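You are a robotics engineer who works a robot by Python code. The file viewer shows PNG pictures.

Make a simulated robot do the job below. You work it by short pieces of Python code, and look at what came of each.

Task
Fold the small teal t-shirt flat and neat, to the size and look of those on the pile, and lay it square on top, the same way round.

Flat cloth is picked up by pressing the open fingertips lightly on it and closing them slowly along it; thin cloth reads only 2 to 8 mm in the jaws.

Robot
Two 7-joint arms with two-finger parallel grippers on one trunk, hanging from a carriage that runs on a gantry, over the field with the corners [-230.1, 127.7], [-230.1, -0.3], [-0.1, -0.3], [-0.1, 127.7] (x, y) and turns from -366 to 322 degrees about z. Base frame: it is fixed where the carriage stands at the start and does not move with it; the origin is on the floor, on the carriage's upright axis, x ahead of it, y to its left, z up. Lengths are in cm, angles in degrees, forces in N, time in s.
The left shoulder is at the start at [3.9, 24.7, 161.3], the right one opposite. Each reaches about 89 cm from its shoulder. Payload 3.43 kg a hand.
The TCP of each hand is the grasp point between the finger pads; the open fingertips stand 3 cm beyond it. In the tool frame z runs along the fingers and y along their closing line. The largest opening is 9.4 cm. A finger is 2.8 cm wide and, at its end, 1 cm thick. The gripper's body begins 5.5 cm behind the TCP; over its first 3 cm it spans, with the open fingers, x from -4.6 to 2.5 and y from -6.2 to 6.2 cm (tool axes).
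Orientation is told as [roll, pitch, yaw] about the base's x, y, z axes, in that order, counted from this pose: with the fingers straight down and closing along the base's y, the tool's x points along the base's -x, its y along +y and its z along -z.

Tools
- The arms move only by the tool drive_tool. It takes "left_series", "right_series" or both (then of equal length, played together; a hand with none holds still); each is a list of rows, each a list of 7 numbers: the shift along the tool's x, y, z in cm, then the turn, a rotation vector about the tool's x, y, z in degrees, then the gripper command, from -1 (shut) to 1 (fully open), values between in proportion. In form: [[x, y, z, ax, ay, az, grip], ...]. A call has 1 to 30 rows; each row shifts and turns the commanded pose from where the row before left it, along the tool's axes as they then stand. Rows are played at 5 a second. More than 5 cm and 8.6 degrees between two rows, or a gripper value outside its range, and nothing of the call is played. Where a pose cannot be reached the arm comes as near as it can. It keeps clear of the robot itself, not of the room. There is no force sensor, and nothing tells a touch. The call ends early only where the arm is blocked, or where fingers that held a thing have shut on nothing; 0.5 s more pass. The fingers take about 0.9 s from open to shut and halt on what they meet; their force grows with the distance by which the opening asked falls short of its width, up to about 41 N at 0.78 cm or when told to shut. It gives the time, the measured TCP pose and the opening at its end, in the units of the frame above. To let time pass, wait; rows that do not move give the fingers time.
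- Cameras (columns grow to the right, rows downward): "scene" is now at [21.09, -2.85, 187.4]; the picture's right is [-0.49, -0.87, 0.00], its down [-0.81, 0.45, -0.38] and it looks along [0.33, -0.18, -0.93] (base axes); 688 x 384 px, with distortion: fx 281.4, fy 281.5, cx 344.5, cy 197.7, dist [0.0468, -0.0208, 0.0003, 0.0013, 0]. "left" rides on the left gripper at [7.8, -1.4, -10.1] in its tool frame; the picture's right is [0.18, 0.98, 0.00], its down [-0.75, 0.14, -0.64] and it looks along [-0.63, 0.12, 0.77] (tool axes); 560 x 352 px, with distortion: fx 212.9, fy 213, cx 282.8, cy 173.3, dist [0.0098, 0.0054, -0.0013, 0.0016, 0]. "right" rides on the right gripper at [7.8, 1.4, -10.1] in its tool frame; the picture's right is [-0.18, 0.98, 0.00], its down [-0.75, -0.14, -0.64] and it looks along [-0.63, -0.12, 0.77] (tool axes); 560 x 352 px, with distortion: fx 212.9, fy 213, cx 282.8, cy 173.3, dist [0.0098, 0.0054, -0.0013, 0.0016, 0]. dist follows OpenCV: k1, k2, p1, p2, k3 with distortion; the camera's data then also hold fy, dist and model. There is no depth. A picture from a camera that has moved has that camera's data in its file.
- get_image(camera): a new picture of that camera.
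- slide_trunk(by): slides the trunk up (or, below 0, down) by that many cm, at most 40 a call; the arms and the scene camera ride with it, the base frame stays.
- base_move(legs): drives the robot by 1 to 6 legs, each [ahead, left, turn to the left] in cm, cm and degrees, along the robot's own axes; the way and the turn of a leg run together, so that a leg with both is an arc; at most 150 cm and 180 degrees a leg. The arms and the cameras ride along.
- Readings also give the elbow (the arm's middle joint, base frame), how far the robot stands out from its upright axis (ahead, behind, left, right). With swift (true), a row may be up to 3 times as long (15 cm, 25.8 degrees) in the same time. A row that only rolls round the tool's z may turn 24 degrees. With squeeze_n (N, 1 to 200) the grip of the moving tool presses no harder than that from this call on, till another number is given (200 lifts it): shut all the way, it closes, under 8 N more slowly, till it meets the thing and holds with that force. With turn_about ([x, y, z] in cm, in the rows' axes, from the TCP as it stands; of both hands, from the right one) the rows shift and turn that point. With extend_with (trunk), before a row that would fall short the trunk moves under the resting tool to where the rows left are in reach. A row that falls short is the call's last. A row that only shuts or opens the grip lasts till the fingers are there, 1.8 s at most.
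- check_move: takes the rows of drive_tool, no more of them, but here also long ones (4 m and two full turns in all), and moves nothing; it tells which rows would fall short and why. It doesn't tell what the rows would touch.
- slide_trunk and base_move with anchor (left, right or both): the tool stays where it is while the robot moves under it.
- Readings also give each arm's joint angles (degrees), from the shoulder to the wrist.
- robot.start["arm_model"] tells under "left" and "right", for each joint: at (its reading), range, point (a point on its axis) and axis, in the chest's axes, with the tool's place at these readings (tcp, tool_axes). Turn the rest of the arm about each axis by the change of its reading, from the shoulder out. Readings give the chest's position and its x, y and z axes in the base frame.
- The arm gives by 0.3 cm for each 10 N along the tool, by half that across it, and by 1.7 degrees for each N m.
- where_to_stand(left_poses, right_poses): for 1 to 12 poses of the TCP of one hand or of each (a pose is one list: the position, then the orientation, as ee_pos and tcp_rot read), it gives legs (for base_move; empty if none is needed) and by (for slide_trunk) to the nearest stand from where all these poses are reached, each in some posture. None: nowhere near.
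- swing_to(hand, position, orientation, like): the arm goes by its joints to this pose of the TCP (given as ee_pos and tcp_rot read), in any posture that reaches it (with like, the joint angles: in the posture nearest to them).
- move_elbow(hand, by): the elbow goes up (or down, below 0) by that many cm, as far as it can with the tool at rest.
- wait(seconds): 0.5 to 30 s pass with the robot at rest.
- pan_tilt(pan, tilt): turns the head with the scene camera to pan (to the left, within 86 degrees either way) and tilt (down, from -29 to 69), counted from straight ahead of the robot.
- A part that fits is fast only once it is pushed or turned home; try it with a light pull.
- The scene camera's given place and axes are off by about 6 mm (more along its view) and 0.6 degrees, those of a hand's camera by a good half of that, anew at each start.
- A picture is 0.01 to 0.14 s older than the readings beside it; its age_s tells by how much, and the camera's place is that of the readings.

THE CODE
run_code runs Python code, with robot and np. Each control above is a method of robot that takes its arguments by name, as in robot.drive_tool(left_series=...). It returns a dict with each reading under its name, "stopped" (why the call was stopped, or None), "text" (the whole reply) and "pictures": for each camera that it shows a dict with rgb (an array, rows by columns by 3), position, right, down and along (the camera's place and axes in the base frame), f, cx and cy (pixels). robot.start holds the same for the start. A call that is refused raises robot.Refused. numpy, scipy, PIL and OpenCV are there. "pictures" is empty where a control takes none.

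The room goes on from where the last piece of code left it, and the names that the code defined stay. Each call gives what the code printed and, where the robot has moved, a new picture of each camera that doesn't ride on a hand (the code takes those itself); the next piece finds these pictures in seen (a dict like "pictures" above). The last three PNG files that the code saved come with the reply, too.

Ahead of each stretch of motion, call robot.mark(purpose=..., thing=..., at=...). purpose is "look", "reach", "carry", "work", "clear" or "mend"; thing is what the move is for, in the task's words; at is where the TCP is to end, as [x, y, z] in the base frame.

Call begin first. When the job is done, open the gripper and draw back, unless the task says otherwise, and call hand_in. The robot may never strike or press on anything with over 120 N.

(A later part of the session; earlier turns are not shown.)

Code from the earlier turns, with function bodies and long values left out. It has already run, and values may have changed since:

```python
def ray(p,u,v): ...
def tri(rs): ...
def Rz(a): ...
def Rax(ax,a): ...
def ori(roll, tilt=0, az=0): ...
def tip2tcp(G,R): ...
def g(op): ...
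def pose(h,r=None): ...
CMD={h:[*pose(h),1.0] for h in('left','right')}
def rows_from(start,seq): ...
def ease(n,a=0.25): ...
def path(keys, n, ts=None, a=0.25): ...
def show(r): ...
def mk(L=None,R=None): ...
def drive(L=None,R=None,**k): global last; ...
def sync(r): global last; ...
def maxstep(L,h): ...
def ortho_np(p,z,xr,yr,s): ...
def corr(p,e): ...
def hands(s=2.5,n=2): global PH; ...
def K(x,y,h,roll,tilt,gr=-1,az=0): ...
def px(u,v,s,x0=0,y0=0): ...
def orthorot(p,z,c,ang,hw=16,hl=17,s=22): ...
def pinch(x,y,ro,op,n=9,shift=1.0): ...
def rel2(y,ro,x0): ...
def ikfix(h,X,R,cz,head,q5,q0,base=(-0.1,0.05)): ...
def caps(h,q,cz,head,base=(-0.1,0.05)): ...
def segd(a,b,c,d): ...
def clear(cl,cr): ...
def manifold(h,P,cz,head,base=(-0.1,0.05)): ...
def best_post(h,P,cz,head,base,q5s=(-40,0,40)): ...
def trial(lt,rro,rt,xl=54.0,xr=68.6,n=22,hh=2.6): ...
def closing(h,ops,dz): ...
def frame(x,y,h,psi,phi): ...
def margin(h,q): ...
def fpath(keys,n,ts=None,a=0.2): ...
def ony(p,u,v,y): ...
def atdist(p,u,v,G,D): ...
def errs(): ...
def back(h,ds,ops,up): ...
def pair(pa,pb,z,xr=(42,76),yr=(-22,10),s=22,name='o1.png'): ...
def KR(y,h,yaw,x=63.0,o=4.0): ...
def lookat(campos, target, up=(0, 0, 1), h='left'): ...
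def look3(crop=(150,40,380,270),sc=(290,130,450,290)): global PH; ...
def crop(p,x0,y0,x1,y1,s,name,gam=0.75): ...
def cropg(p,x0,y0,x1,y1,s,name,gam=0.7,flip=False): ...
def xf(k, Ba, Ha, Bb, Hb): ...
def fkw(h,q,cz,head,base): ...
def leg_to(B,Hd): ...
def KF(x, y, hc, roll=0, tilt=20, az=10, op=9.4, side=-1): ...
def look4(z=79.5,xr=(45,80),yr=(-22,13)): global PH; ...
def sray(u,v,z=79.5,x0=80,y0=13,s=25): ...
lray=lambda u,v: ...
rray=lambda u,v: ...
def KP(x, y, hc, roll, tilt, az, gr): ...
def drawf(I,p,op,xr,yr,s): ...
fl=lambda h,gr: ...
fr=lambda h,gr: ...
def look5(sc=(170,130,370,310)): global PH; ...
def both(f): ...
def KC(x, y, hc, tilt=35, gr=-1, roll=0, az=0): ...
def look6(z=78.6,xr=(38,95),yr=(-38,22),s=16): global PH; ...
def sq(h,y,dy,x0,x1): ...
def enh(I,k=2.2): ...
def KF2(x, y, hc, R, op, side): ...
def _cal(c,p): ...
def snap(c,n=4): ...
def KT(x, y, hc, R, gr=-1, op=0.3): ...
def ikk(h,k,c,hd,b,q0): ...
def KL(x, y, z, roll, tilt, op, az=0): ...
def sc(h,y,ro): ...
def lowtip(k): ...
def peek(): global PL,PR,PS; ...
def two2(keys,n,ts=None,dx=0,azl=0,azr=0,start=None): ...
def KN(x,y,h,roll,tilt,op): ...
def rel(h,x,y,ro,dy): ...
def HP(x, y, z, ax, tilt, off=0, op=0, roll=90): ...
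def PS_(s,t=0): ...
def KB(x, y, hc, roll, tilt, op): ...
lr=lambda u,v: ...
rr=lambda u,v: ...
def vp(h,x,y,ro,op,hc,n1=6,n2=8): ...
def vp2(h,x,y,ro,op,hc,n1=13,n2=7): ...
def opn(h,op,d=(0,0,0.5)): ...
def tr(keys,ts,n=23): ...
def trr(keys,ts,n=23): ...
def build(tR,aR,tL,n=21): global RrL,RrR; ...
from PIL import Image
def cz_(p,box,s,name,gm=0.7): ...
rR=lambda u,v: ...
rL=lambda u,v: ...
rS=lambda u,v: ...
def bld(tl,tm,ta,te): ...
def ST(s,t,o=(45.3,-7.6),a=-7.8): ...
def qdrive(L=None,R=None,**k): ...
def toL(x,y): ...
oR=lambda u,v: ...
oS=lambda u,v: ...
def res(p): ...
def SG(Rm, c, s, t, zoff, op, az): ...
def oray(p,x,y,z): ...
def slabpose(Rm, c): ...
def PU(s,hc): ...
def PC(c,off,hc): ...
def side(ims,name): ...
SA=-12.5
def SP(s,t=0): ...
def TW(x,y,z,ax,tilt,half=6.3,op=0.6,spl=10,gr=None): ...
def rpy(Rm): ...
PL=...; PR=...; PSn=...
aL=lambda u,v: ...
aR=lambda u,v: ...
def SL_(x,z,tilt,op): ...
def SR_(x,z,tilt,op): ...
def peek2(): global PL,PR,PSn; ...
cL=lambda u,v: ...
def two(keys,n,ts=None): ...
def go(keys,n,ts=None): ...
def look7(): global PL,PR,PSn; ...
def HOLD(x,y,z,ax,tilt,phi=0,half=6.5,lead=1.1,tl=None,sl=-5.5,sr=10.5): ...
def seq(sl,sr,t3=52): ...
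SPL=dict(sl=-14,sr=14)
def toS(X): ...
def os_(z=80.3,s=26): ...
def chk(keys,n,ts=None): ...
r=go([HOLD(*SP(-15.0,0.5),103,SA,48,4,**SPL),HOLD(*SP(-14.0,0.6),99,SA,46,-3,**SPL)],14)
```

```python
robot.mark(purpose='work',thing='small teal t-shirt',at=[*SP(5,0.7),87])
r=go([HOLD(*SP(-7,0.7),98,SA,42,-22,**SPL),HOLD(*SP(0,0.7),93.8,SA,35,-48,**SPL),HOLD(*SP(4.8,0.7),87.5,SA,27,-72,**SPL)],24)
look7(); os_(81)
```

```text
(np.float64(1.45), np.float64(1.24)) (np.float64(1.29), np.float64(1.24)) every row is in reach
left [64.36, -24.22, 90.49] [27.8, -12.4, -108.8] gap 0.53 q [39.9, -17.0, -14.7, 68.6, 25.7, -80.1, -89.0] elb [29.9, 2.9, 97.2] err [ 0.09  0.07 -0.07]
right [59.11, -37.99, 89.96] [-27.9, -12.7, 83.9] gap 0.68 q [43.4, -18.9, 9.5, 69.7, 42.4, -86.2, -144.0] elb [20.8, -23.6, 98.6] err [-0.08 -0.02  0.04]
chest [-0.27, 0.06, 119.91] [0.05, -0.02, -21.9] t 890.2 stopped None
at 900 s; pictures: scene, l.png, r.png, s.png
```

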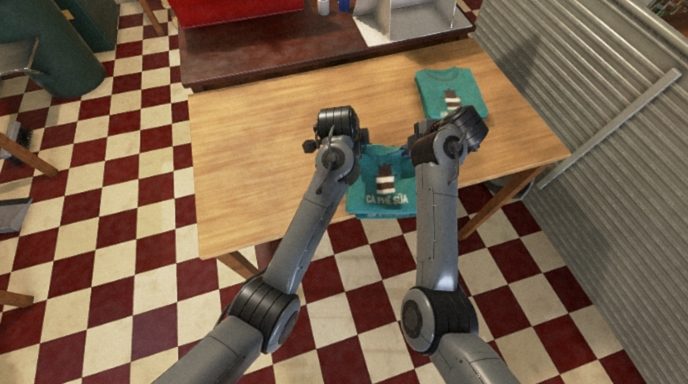

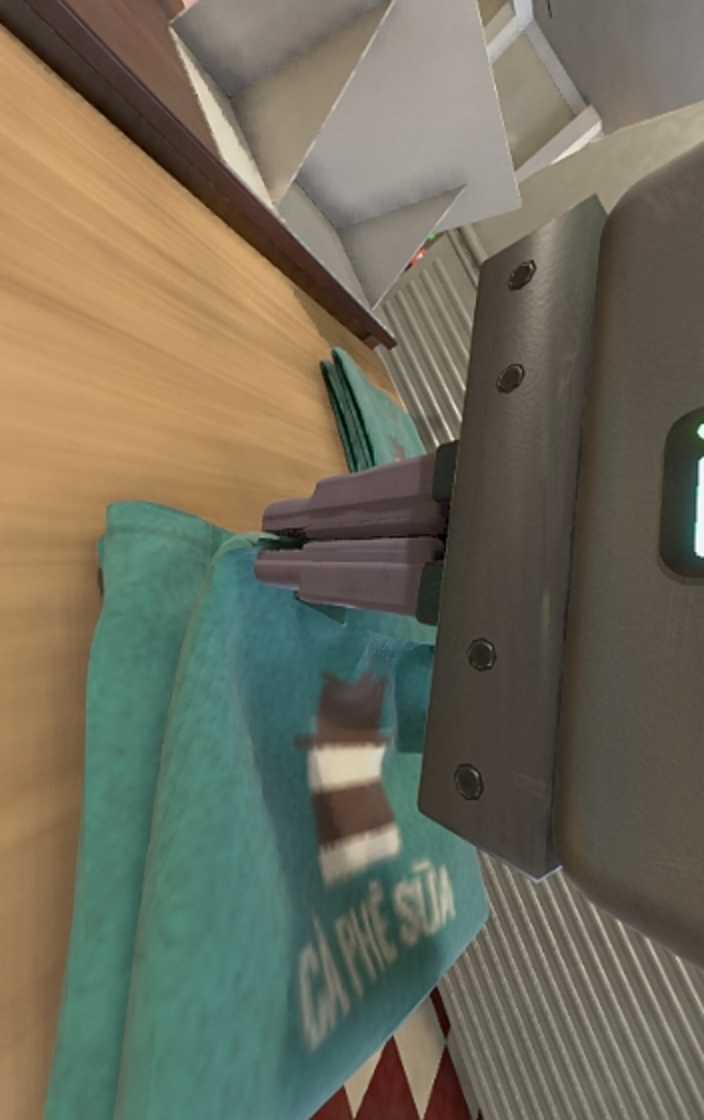

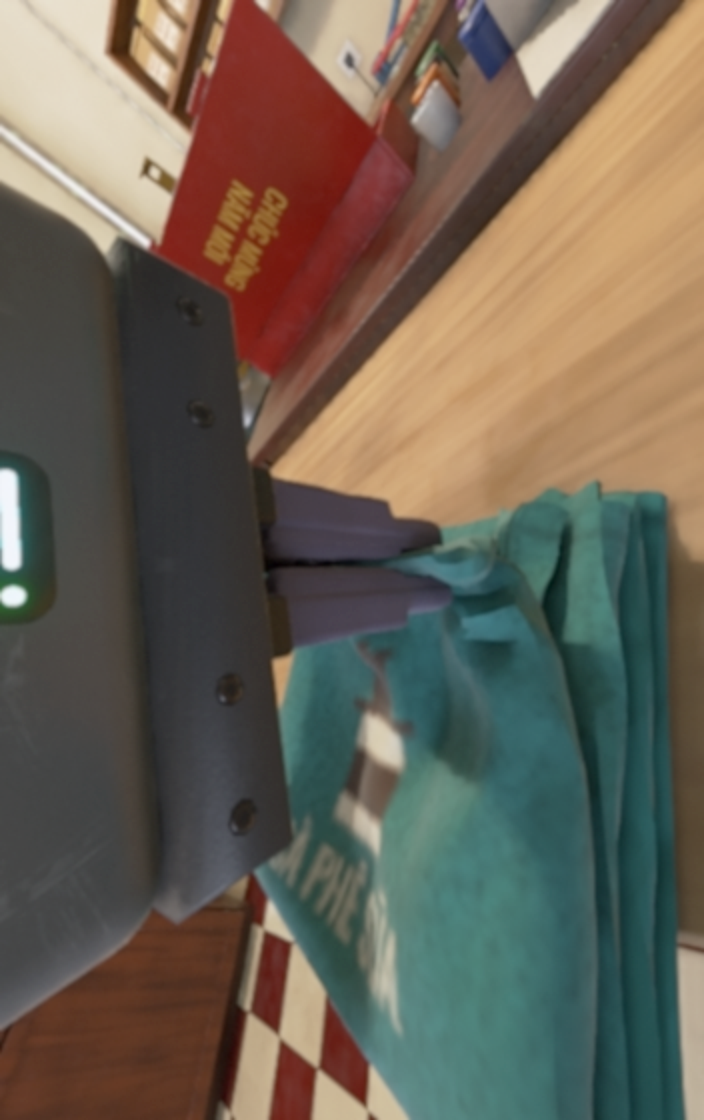

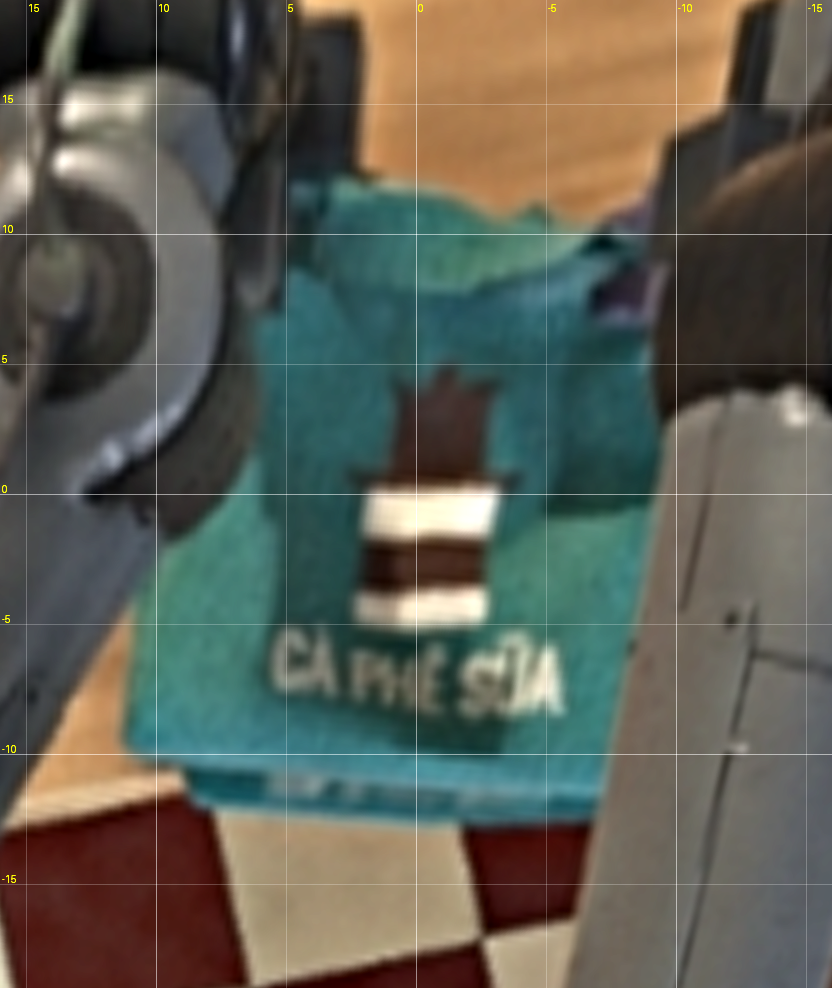

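```python
robot.mark(purpose='work',thing='small teal t-shirt',at=[*SP(8.0,0.5),83.6])
r=go([HOLD(*SP(8.0,0.5),83.6,SA,22,-85,**SPL)],8)
look7(); os_(81)
print(toS(r['left']['ee_pos']) if 'left' in r else r.keys())
```

```text
(np.float64(0.83), np.float64(0.77)) (np.float64(0.76), np.float64(0.77)) every row is in reach
left [67.67, -25.16, 86.38] [22.8, -12.9, -107.7] gap 0.53 q [48.5, -19.8, -3.7, 48.9, 21.5, -72.4, -90.0] elb [32.3, 0.9, 101.2] err [ 0.03  0.09 -0.12]
right [62.32, -38.92, 86.36] [-23.2, -13.1, 82.9] gap 0.68 q [51.3, -17.7, 16.6, 51.3, 32.1, -78.9, -136.0] elb [23.1, -25.7, 101.9] err [-0.14 -0.02  0.02]
chest [-0.27, 0.07, 119.92] [0.04, -0.02, -21.9] t 903.0 stopped None
dict_keys(['stopped', 'text', 'clock', 'left_ee_pos', 'left_tcp_rot', 'left_finger_gap', 'left_joint angles', 'left_elbow', 'right_ee_pos', 'right_tcp_rot', 'right_finger_gap', 'right_joint angles', 'right_elbow', "left joints allow a turn about the tool's z of", "right joints allow a turn about the tool's z of", 'trunk travel left (down, up)', 'robot x, y, heading', 'stands out', 'chest position', 'chest axes', 'head pan, tilt', 'pictures'])
at 905 s; pictures: scene, l.png, r.png, s.png
```

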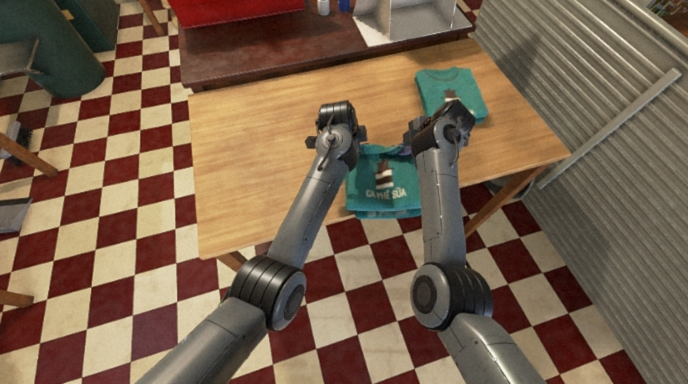

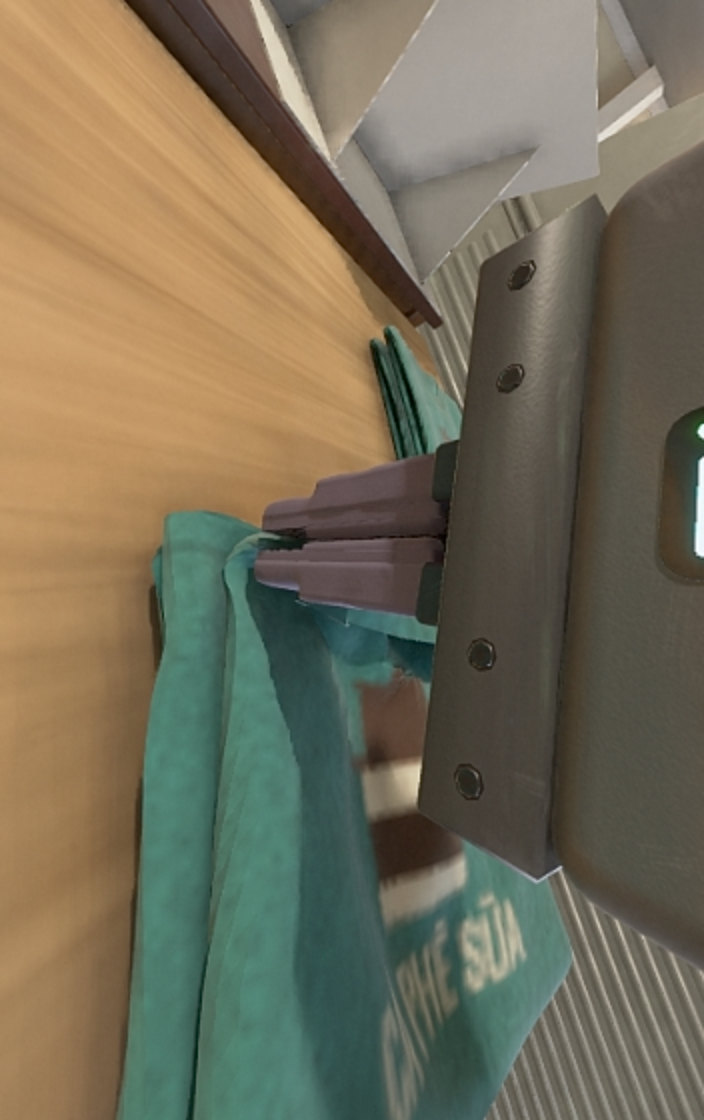

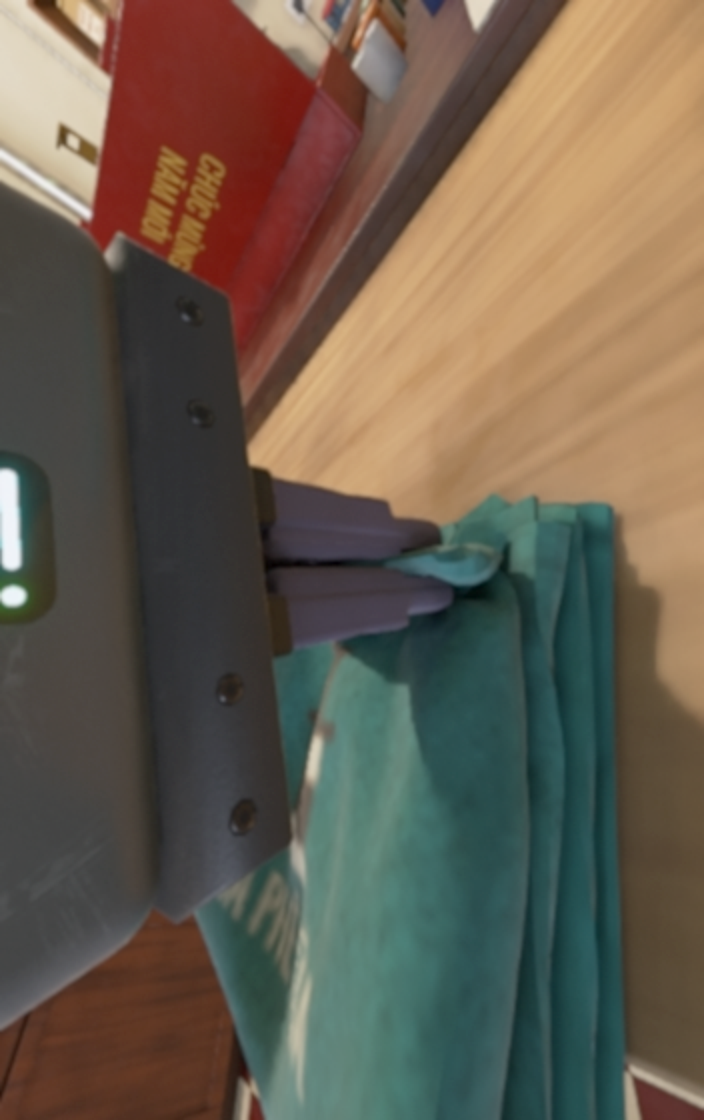

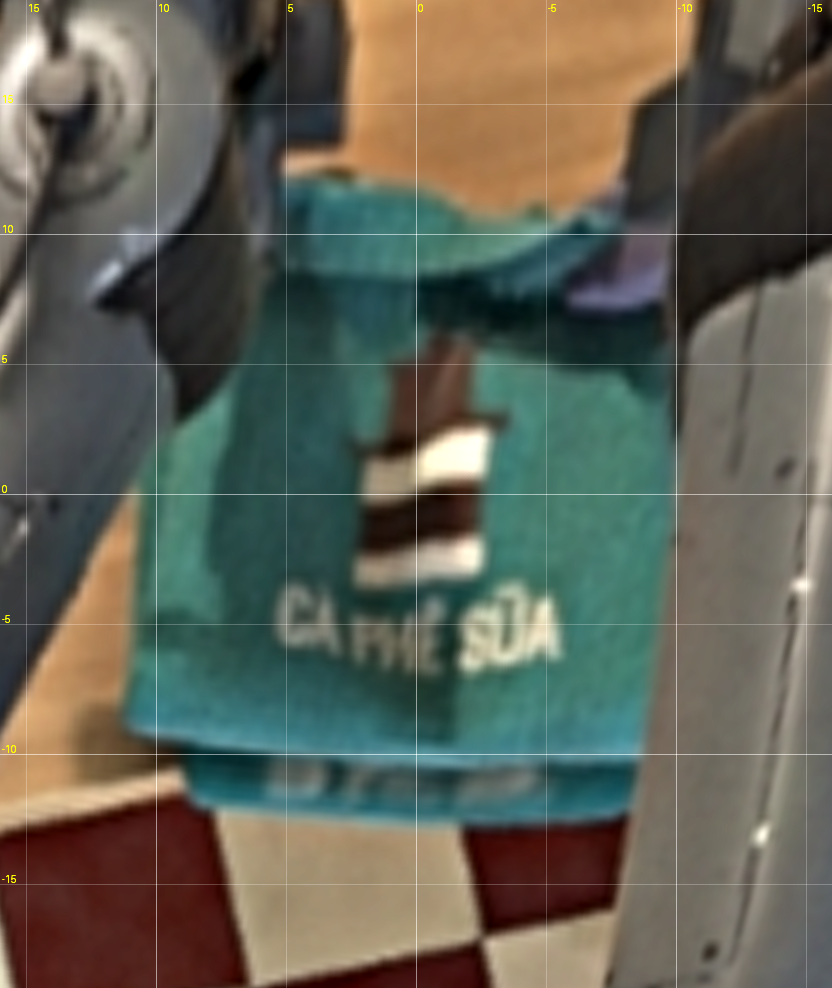

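```python
cz_(PSn,(335,130,435,225),11,'s.png',0.7)
def rc(p,k,box,s,name,gm=0.7):
    a=np.rot90(np.asarray(p['rgb']).astype(float),k);a=(np.clip(a/255,0,1)**gm*255).astype(np.uint8)
    im=Image.fromarray(a).crop(box);im.resize((im.width*s,im.height*s),Image.BICUBIC).save(name)
rc(PL,1,(60,220,240,400),5,'l.png');rc(PR,-1,(130,220,320,400),5,'r.png')
```

```text
at 905 s; pictures: s.png, l.png, r.png
```

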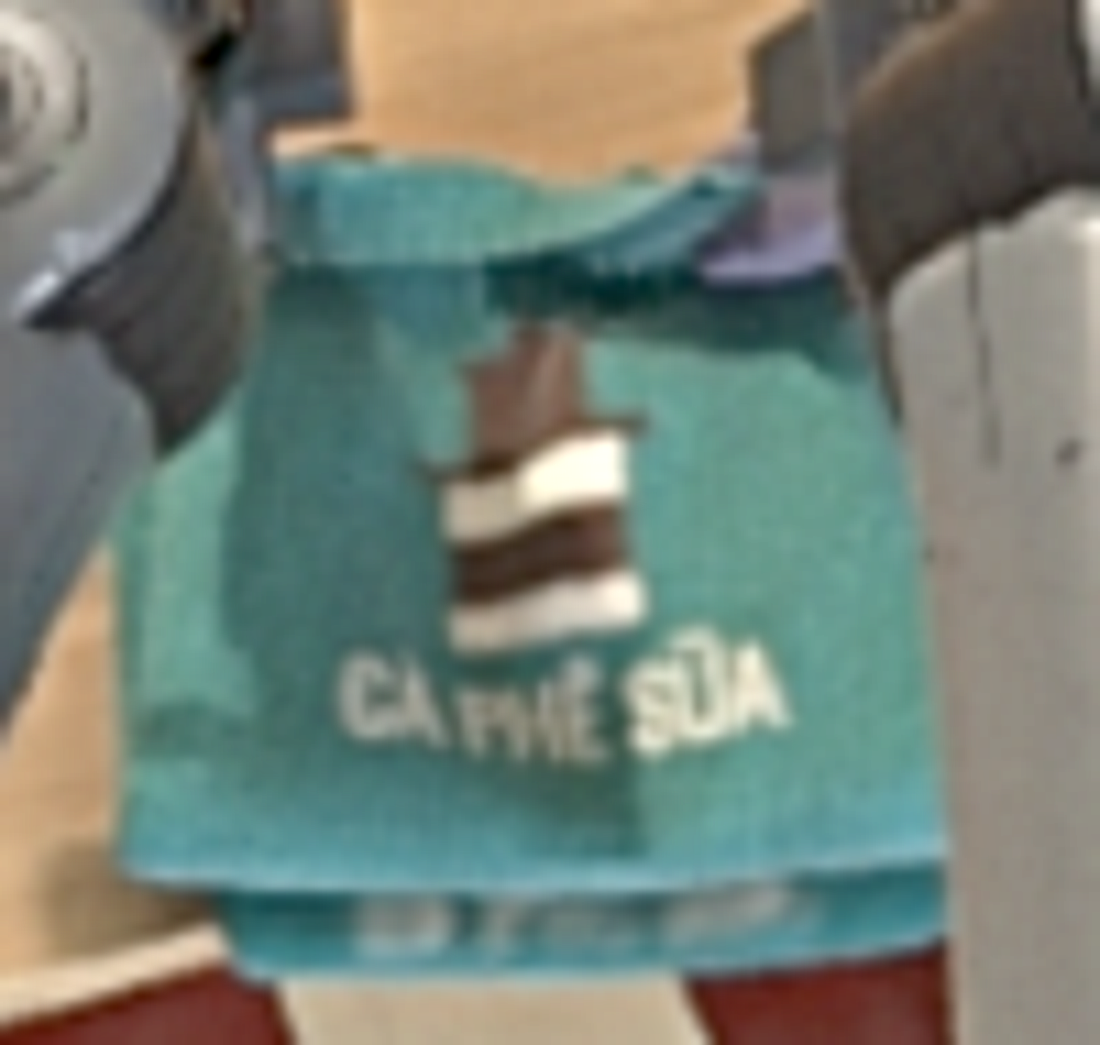

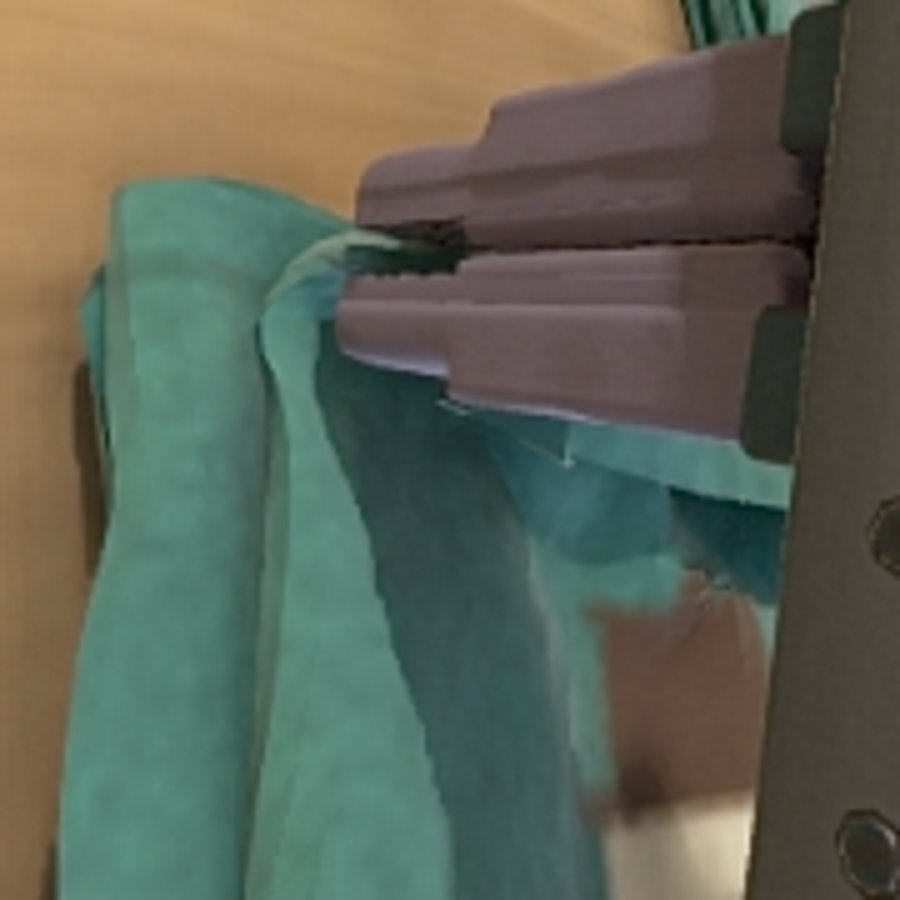

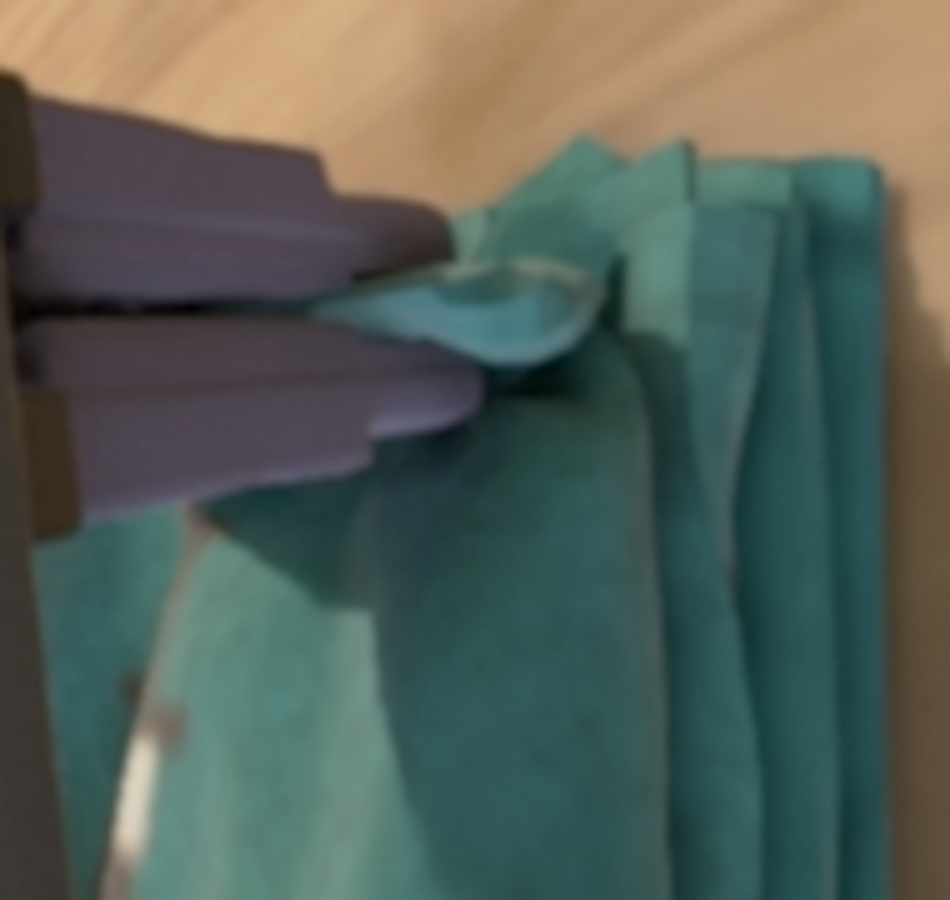

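```python
for ti in (16,12,8,4,0,-5):
    print(ti,end=' ');chk([HOLD(*SP(7.9,0.5),82.9,SA,ti,-88,**SPL)],8)
```

```text
16 [0.1 0.9] [0.1 0.9] every row is in reach
12 [0.1 1.5] [0.1 1.5] every row is in reach
8 [0.1 2.2] [0.1 2.2] every row is in reach
4 [0.2 2.8] [0.2 2.8] every row is in reach
0 [0.2 3.4] [0.2 3.4] left hand would fall short: row 6 (row 6: the arm is stretched; short by 0.2 cm and 3.0 degrees; no clear posture reaches the last pose from here; it does with the tool turned by [-6.0, -28.0, 7.0] degrees about the base
-5 [0.2 4.2] [0.2 4.2] left hand would fall short: row 5, 6, 7 (row 5: the arm is stretched; short by 0.2 cm and 3.0 degrees; no clear posture reaches the last pose from here; with extend_with the robot looks for a place from which the rows ar
at 905 s; pictures: scene
```

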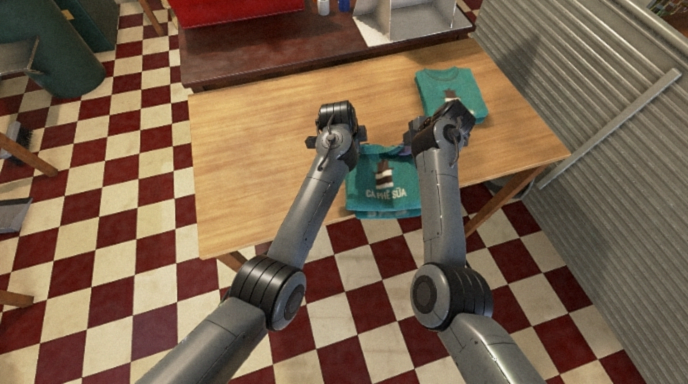

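```python
robot.mark(purpose='work',thing='small teal t-shirt',at=[*SP(8.0,0.5),82.8])
r=go([HOLD(*SP(8.0,0.5),82.8,SA,8,-88,half=6.7,**SPL)],8)
look7(); cz_(PSn,(335,130,435,225),11,'s.png',0.7)
rc(PL,1,(60,220,240,400),5,'l.png');rc(PR,-1,(130,220,320,400),5,'r.png')
```

```text
(np.float64(0.16), np.float64(2.16)) (np.float64(0.15), np.float64(2.16)) every row is in reach
left [68.47, -25.14, 85.75] [8.4, -13.6, -104.4] gap 0.53 q [69.4, -17.3, 7.7, 13.5, 10.1, -70.4, -79.3] elb [38.3, 0.7, 111.4] err [ 0.1   0.06 -0.01]
right [63.0, -39.23, 85.72] [-8.6, -13.8, 79.5] gap 0.68 q [69.1, -10.6, 16.9, 16.9, 22.1, -77.4, -119.8] elb [26.2, -31.4, 110.8] err [-0.11  0.02  0.02]
chest [-0.25, 0.05, 119.92] [0.04, -0.02, -21.9] t 906.8 stopped None
at 912 s; pictures: scene, s.png, l.png, r.png
```

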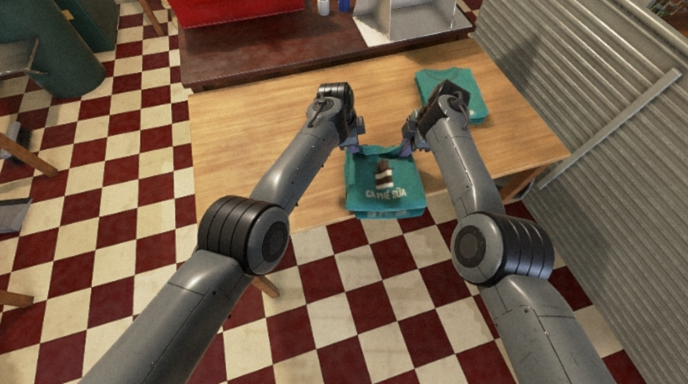

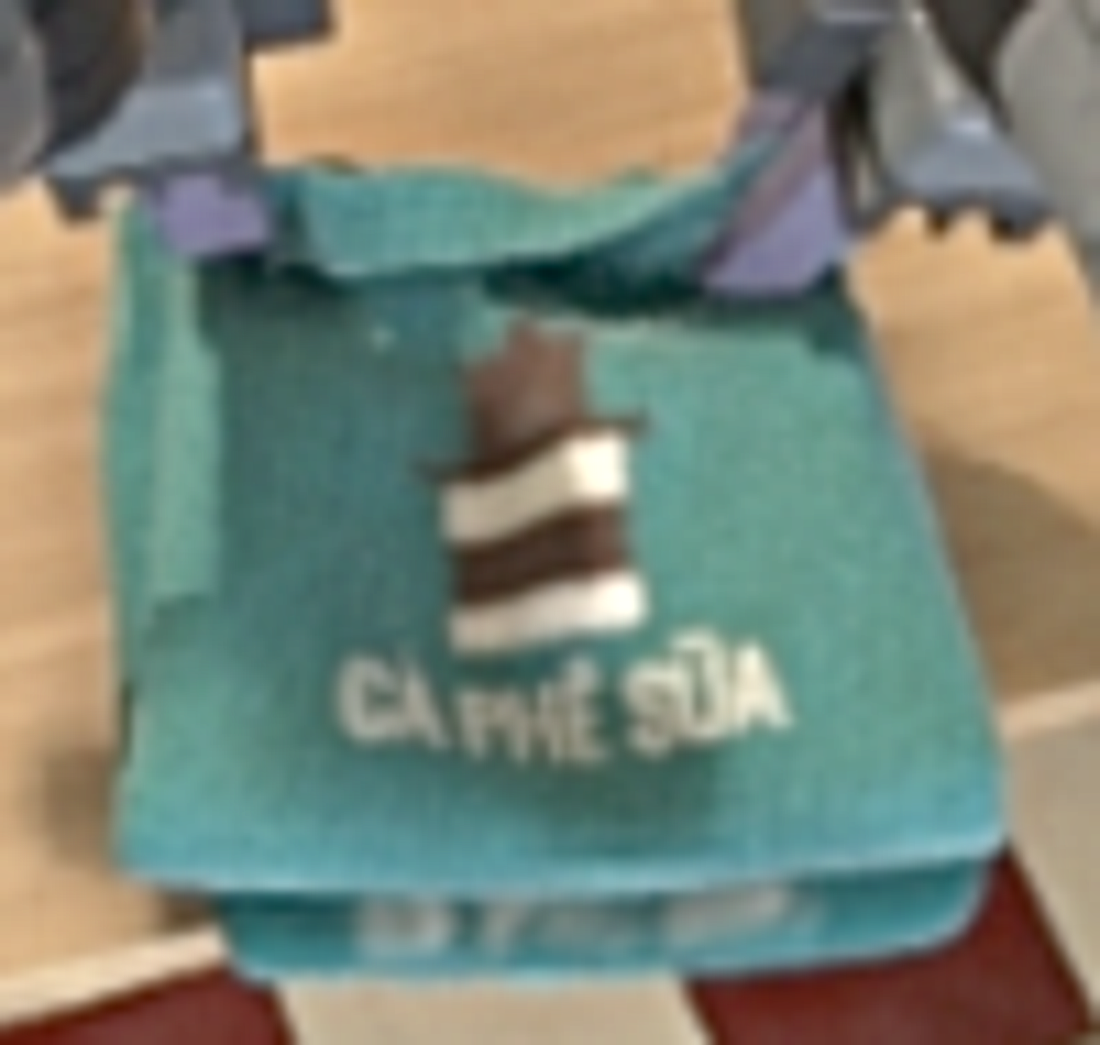

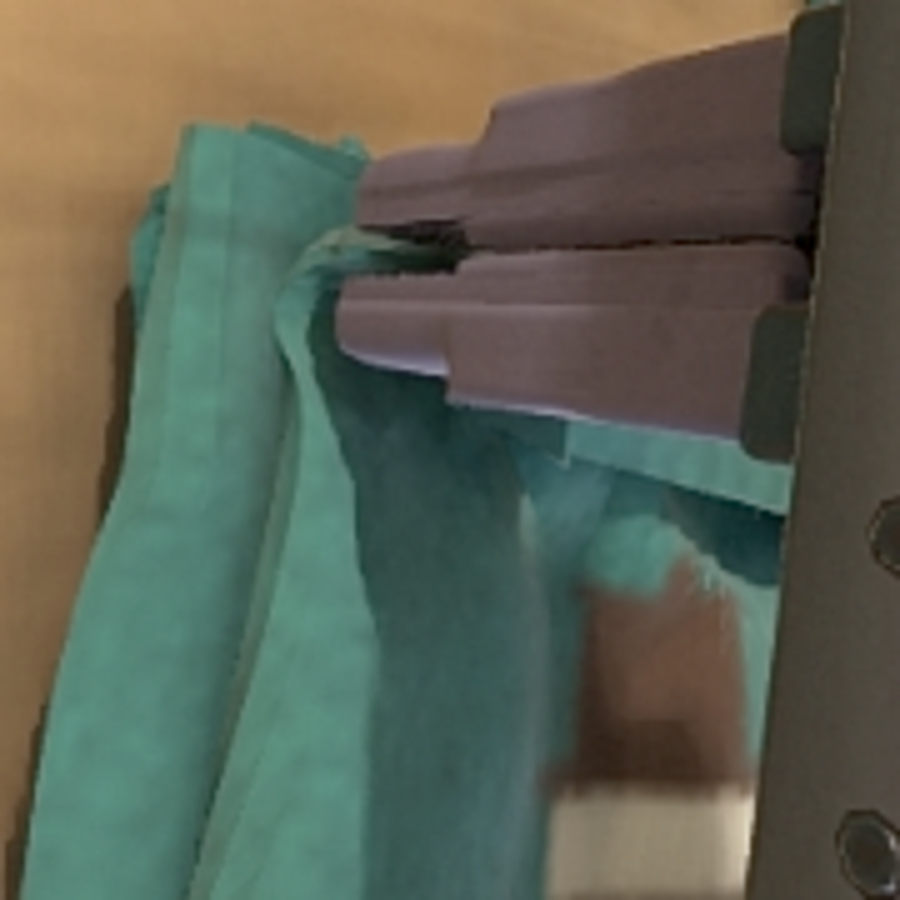

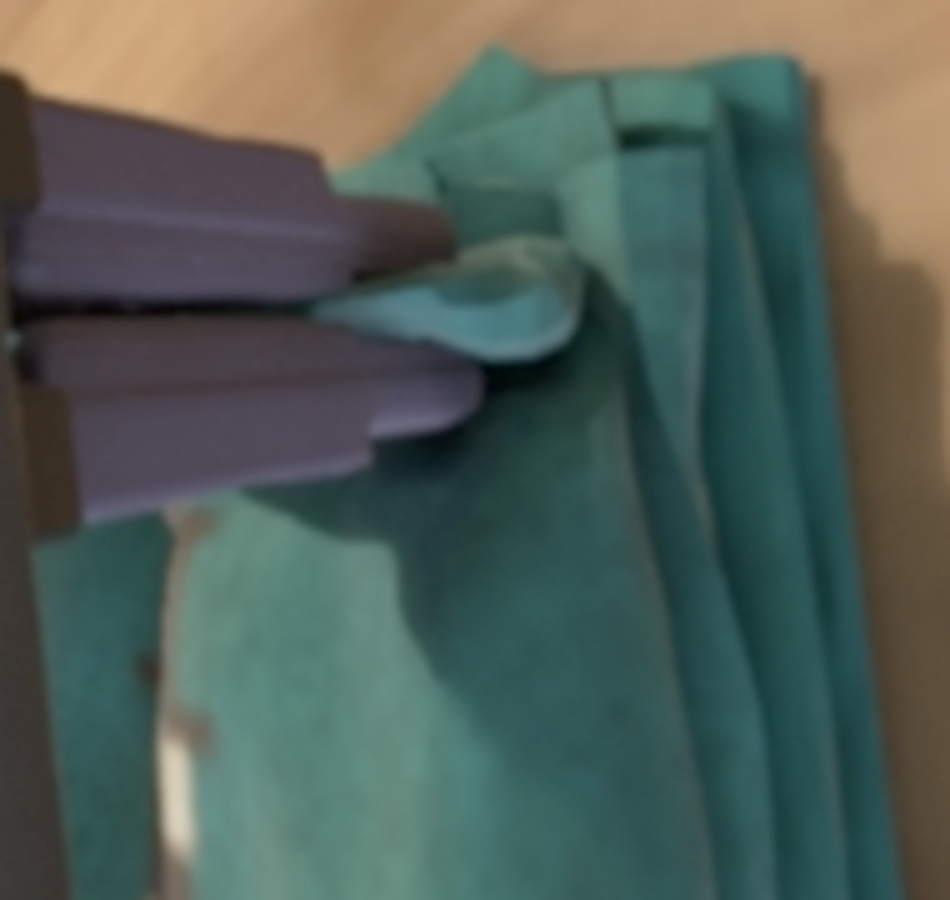

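```python
def rayL(x,y):  # coords in rot90(+1) picture
    return ray(PL,559-y,x)
def rayR(x,y):  # coords in rot90(-1) picture
    return ray(PR,y,351-x)
def rS(x,y): return ray(PSn,335+x/11-0.5,130+y/11-0.5)
def rL(x,y): return rayL(60+x/5-0.5,220+y/5-0.5)
def rR(x,y): return rayR(130+x/5-0.5,220+y/5-0.5)
def T_(name,rs):
    X,e=tri(rs);print(name,toS(X),round(X[2],1),e)
T_('neck pt',[rS(330,275),rL(568,462)])
T_('cup left lid',[rS(420,465),rL(540,778)])
T_('cup top',[rS(530,320),rL(690,555)])
T_('cup right lid',[rS(650,418),rR(212,735)])
T_('cup left white top',[rS(442,487),rL(552,795)])
for h in('left','right'):
    X,R,_=CMD[h];tp=X+3*R[:,2];print(h,toS(tp),tp[2].round(1))
```

```text
neck pt [6.8 4.4] 83.3 [0.21, 0.21]
cup left lid [1.7 2.6] 81.7 [0.08, 0.08]
cup top [ 5.3 -0.7] 82.7 [0.14, 0.14]
cup right lid [ 1.2 -2.9] 83.8 [0.02, 0.02]
cup left white top [1.2 2. ] 81.4 [0.17, 0.17]
left [9.4 7.2] 82.9
right [ 7.3 -6.2] 82.8
at 912 s; pictures: none, as the robot has not moved
```

```python
def HL(s,t,z,tilt,op): return HP(*SP(s,t),z,SA,tilt,-14,op,-90)
def HR(s,t,z,tilt,op): return HP(*SP(s,t),z,SA,tilt,14,op,90)
a=list(CMD['left']);a=(a[0],a[1],g(1.6))
L_=[a,a]+path([a,HL(9.0,6.8,82.6,16,4.0),HL(12.6,5.6,82.5,27,4.5)],12,[0,1,2.3])
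print(maxstep(L_,'left'),robot.check_move(**mk(L_,None))['text'][:300])
```

```text
(np.float64(0.69), np.float64(2.0)) every row is in reach
at 912 s; pictures: scene
```

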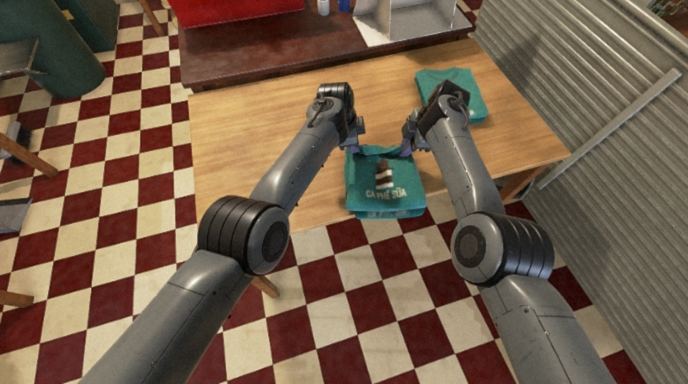

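```python
robot.mark(purpose='work',thing='small teal t-shirt',at=list(L_[-1][0]))
r=drive(L_,None)
look7(); cz_(PSn,(335,130,435,225),11,'s.png',0.7)
rc(PL,1,(20,200,240,420),4,'l.png');rc(PR,-1,(130,220,320,400),5,'r.png')
```

```text
left [72.35, -27.63, 86.03] [27.4, -12.4, -108.8] gap 4.45 q [64.6, -18.0, 0.3, 19.3, 9.0, -54.7, -78.5] elb [37.0, 0.3, 108.9] err [ 0.11  0.07 -0.09]
right [63.01, -39.25, 85.72] [-8.6, -13.8, 79.5] gap 0.68 q [69.8, -10.5, 17.5, 15.6, 23.2, -76.7, -120.9] elb [26.3, -31.5, 111.2] err [-0.1  -0.    0.02]
chest [-0.24, 0.05, 119.93] [0.05, -0.02, -21.9] t 915.5 stopped None
at 916 s; pictures: scene, s.png, l.png, r.png
```

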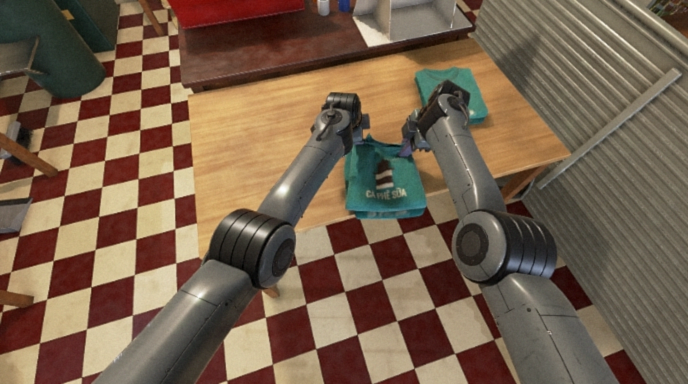

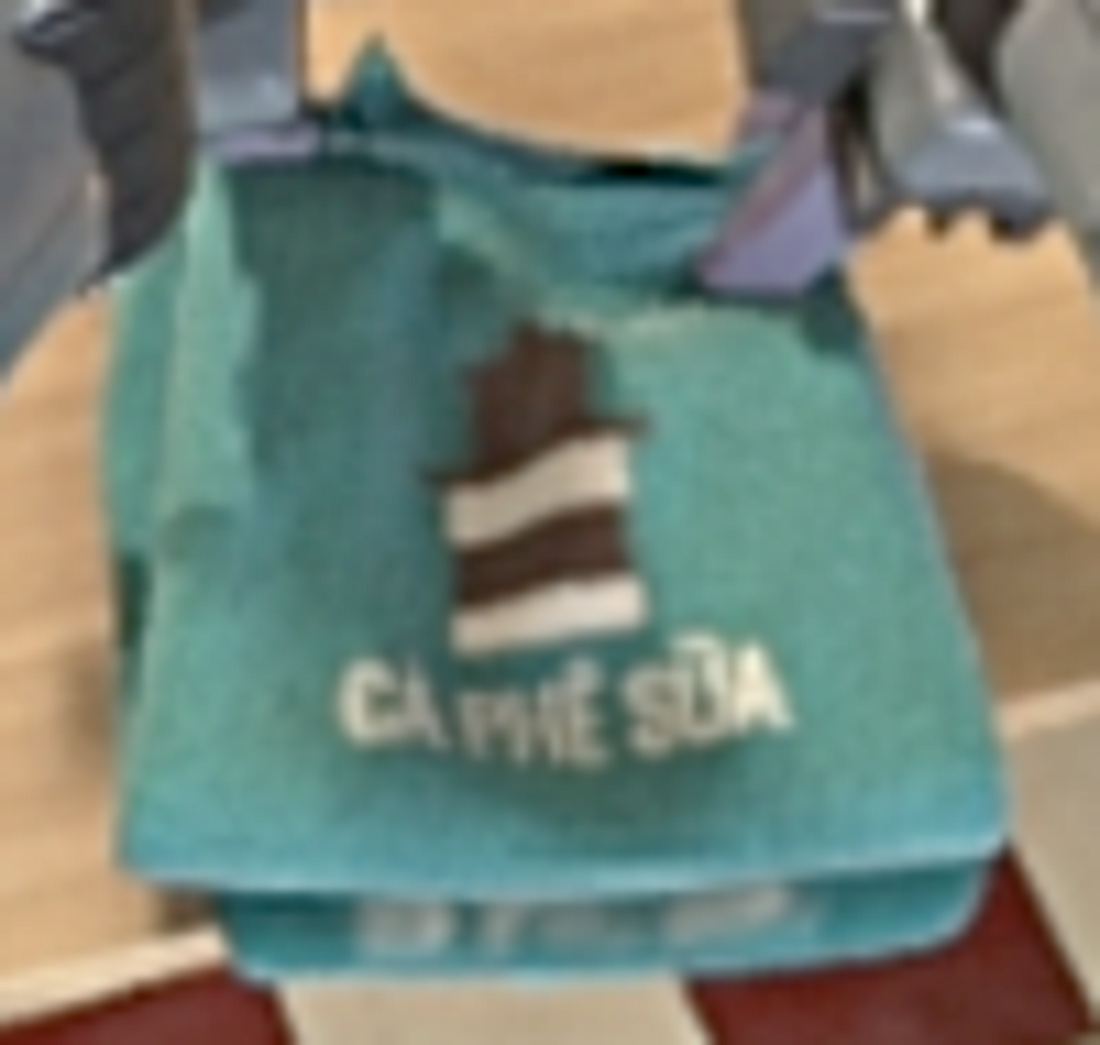

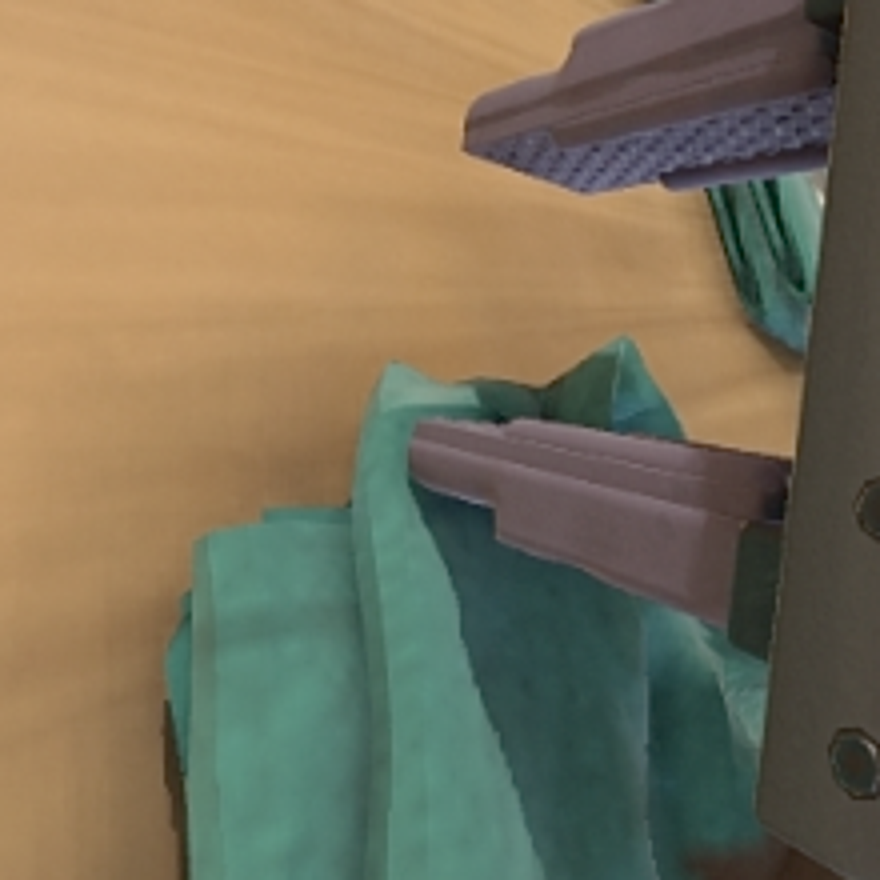

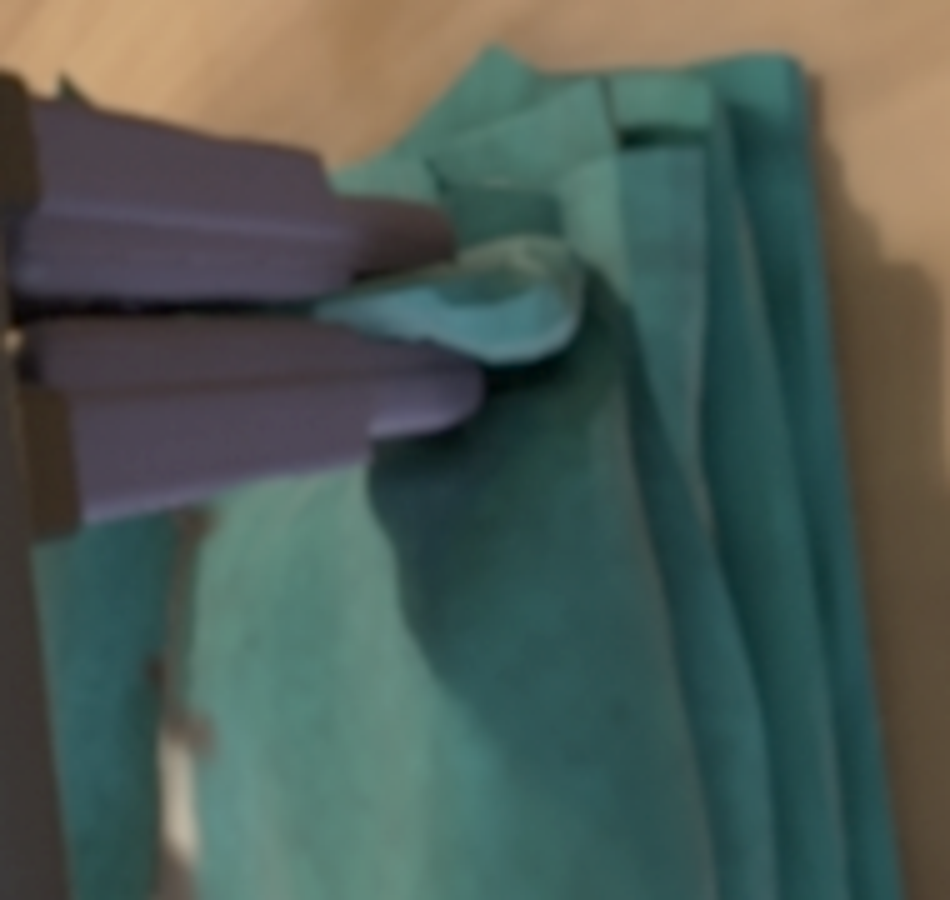

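```python
a=list(CMD['left'])
L_=path([a,HL(12.3,8.0,82.4,27,4.5)],6)
robot.mark(purpose='work',thing='small teal t-shirt',at=list(L_[-1][0]))
r=drive(L_,None)
look7(); cz_(PSn,(335,130,435,225),11,'s.png',0.7)
rc(PL,1,(20,200,240,420),4,'l.png');rc(PR,-1,(130,220,320,400),5,'r.png')
```

```text
left [72.53, -25.18, 85.93] [27.7, -12.4, -108.9] gap 4.45 q [56.3, -16.8, -0.5, 34.3, 10.8, -61.2, -82.8] elb [35.6, 1.6, 104.5] err [ 0.07  0.11 -0.09]
right [62.97, -39.25, 85.71] [-8.6, -13.8, 79.5] gap 0.68 q [69.8, -10.5, 17.5, 15.6, 23.1, -76.7, -120.9] elb [26.3, -31.5, 111.2] err [-0.14 -0.    0.01]
chest [-0.26, 0.06, 119.93] [0.05, -0.02, -21.9] t 917.2 stopped None
at 917 s; pictures: scene, s.png, l.png, r.png
```

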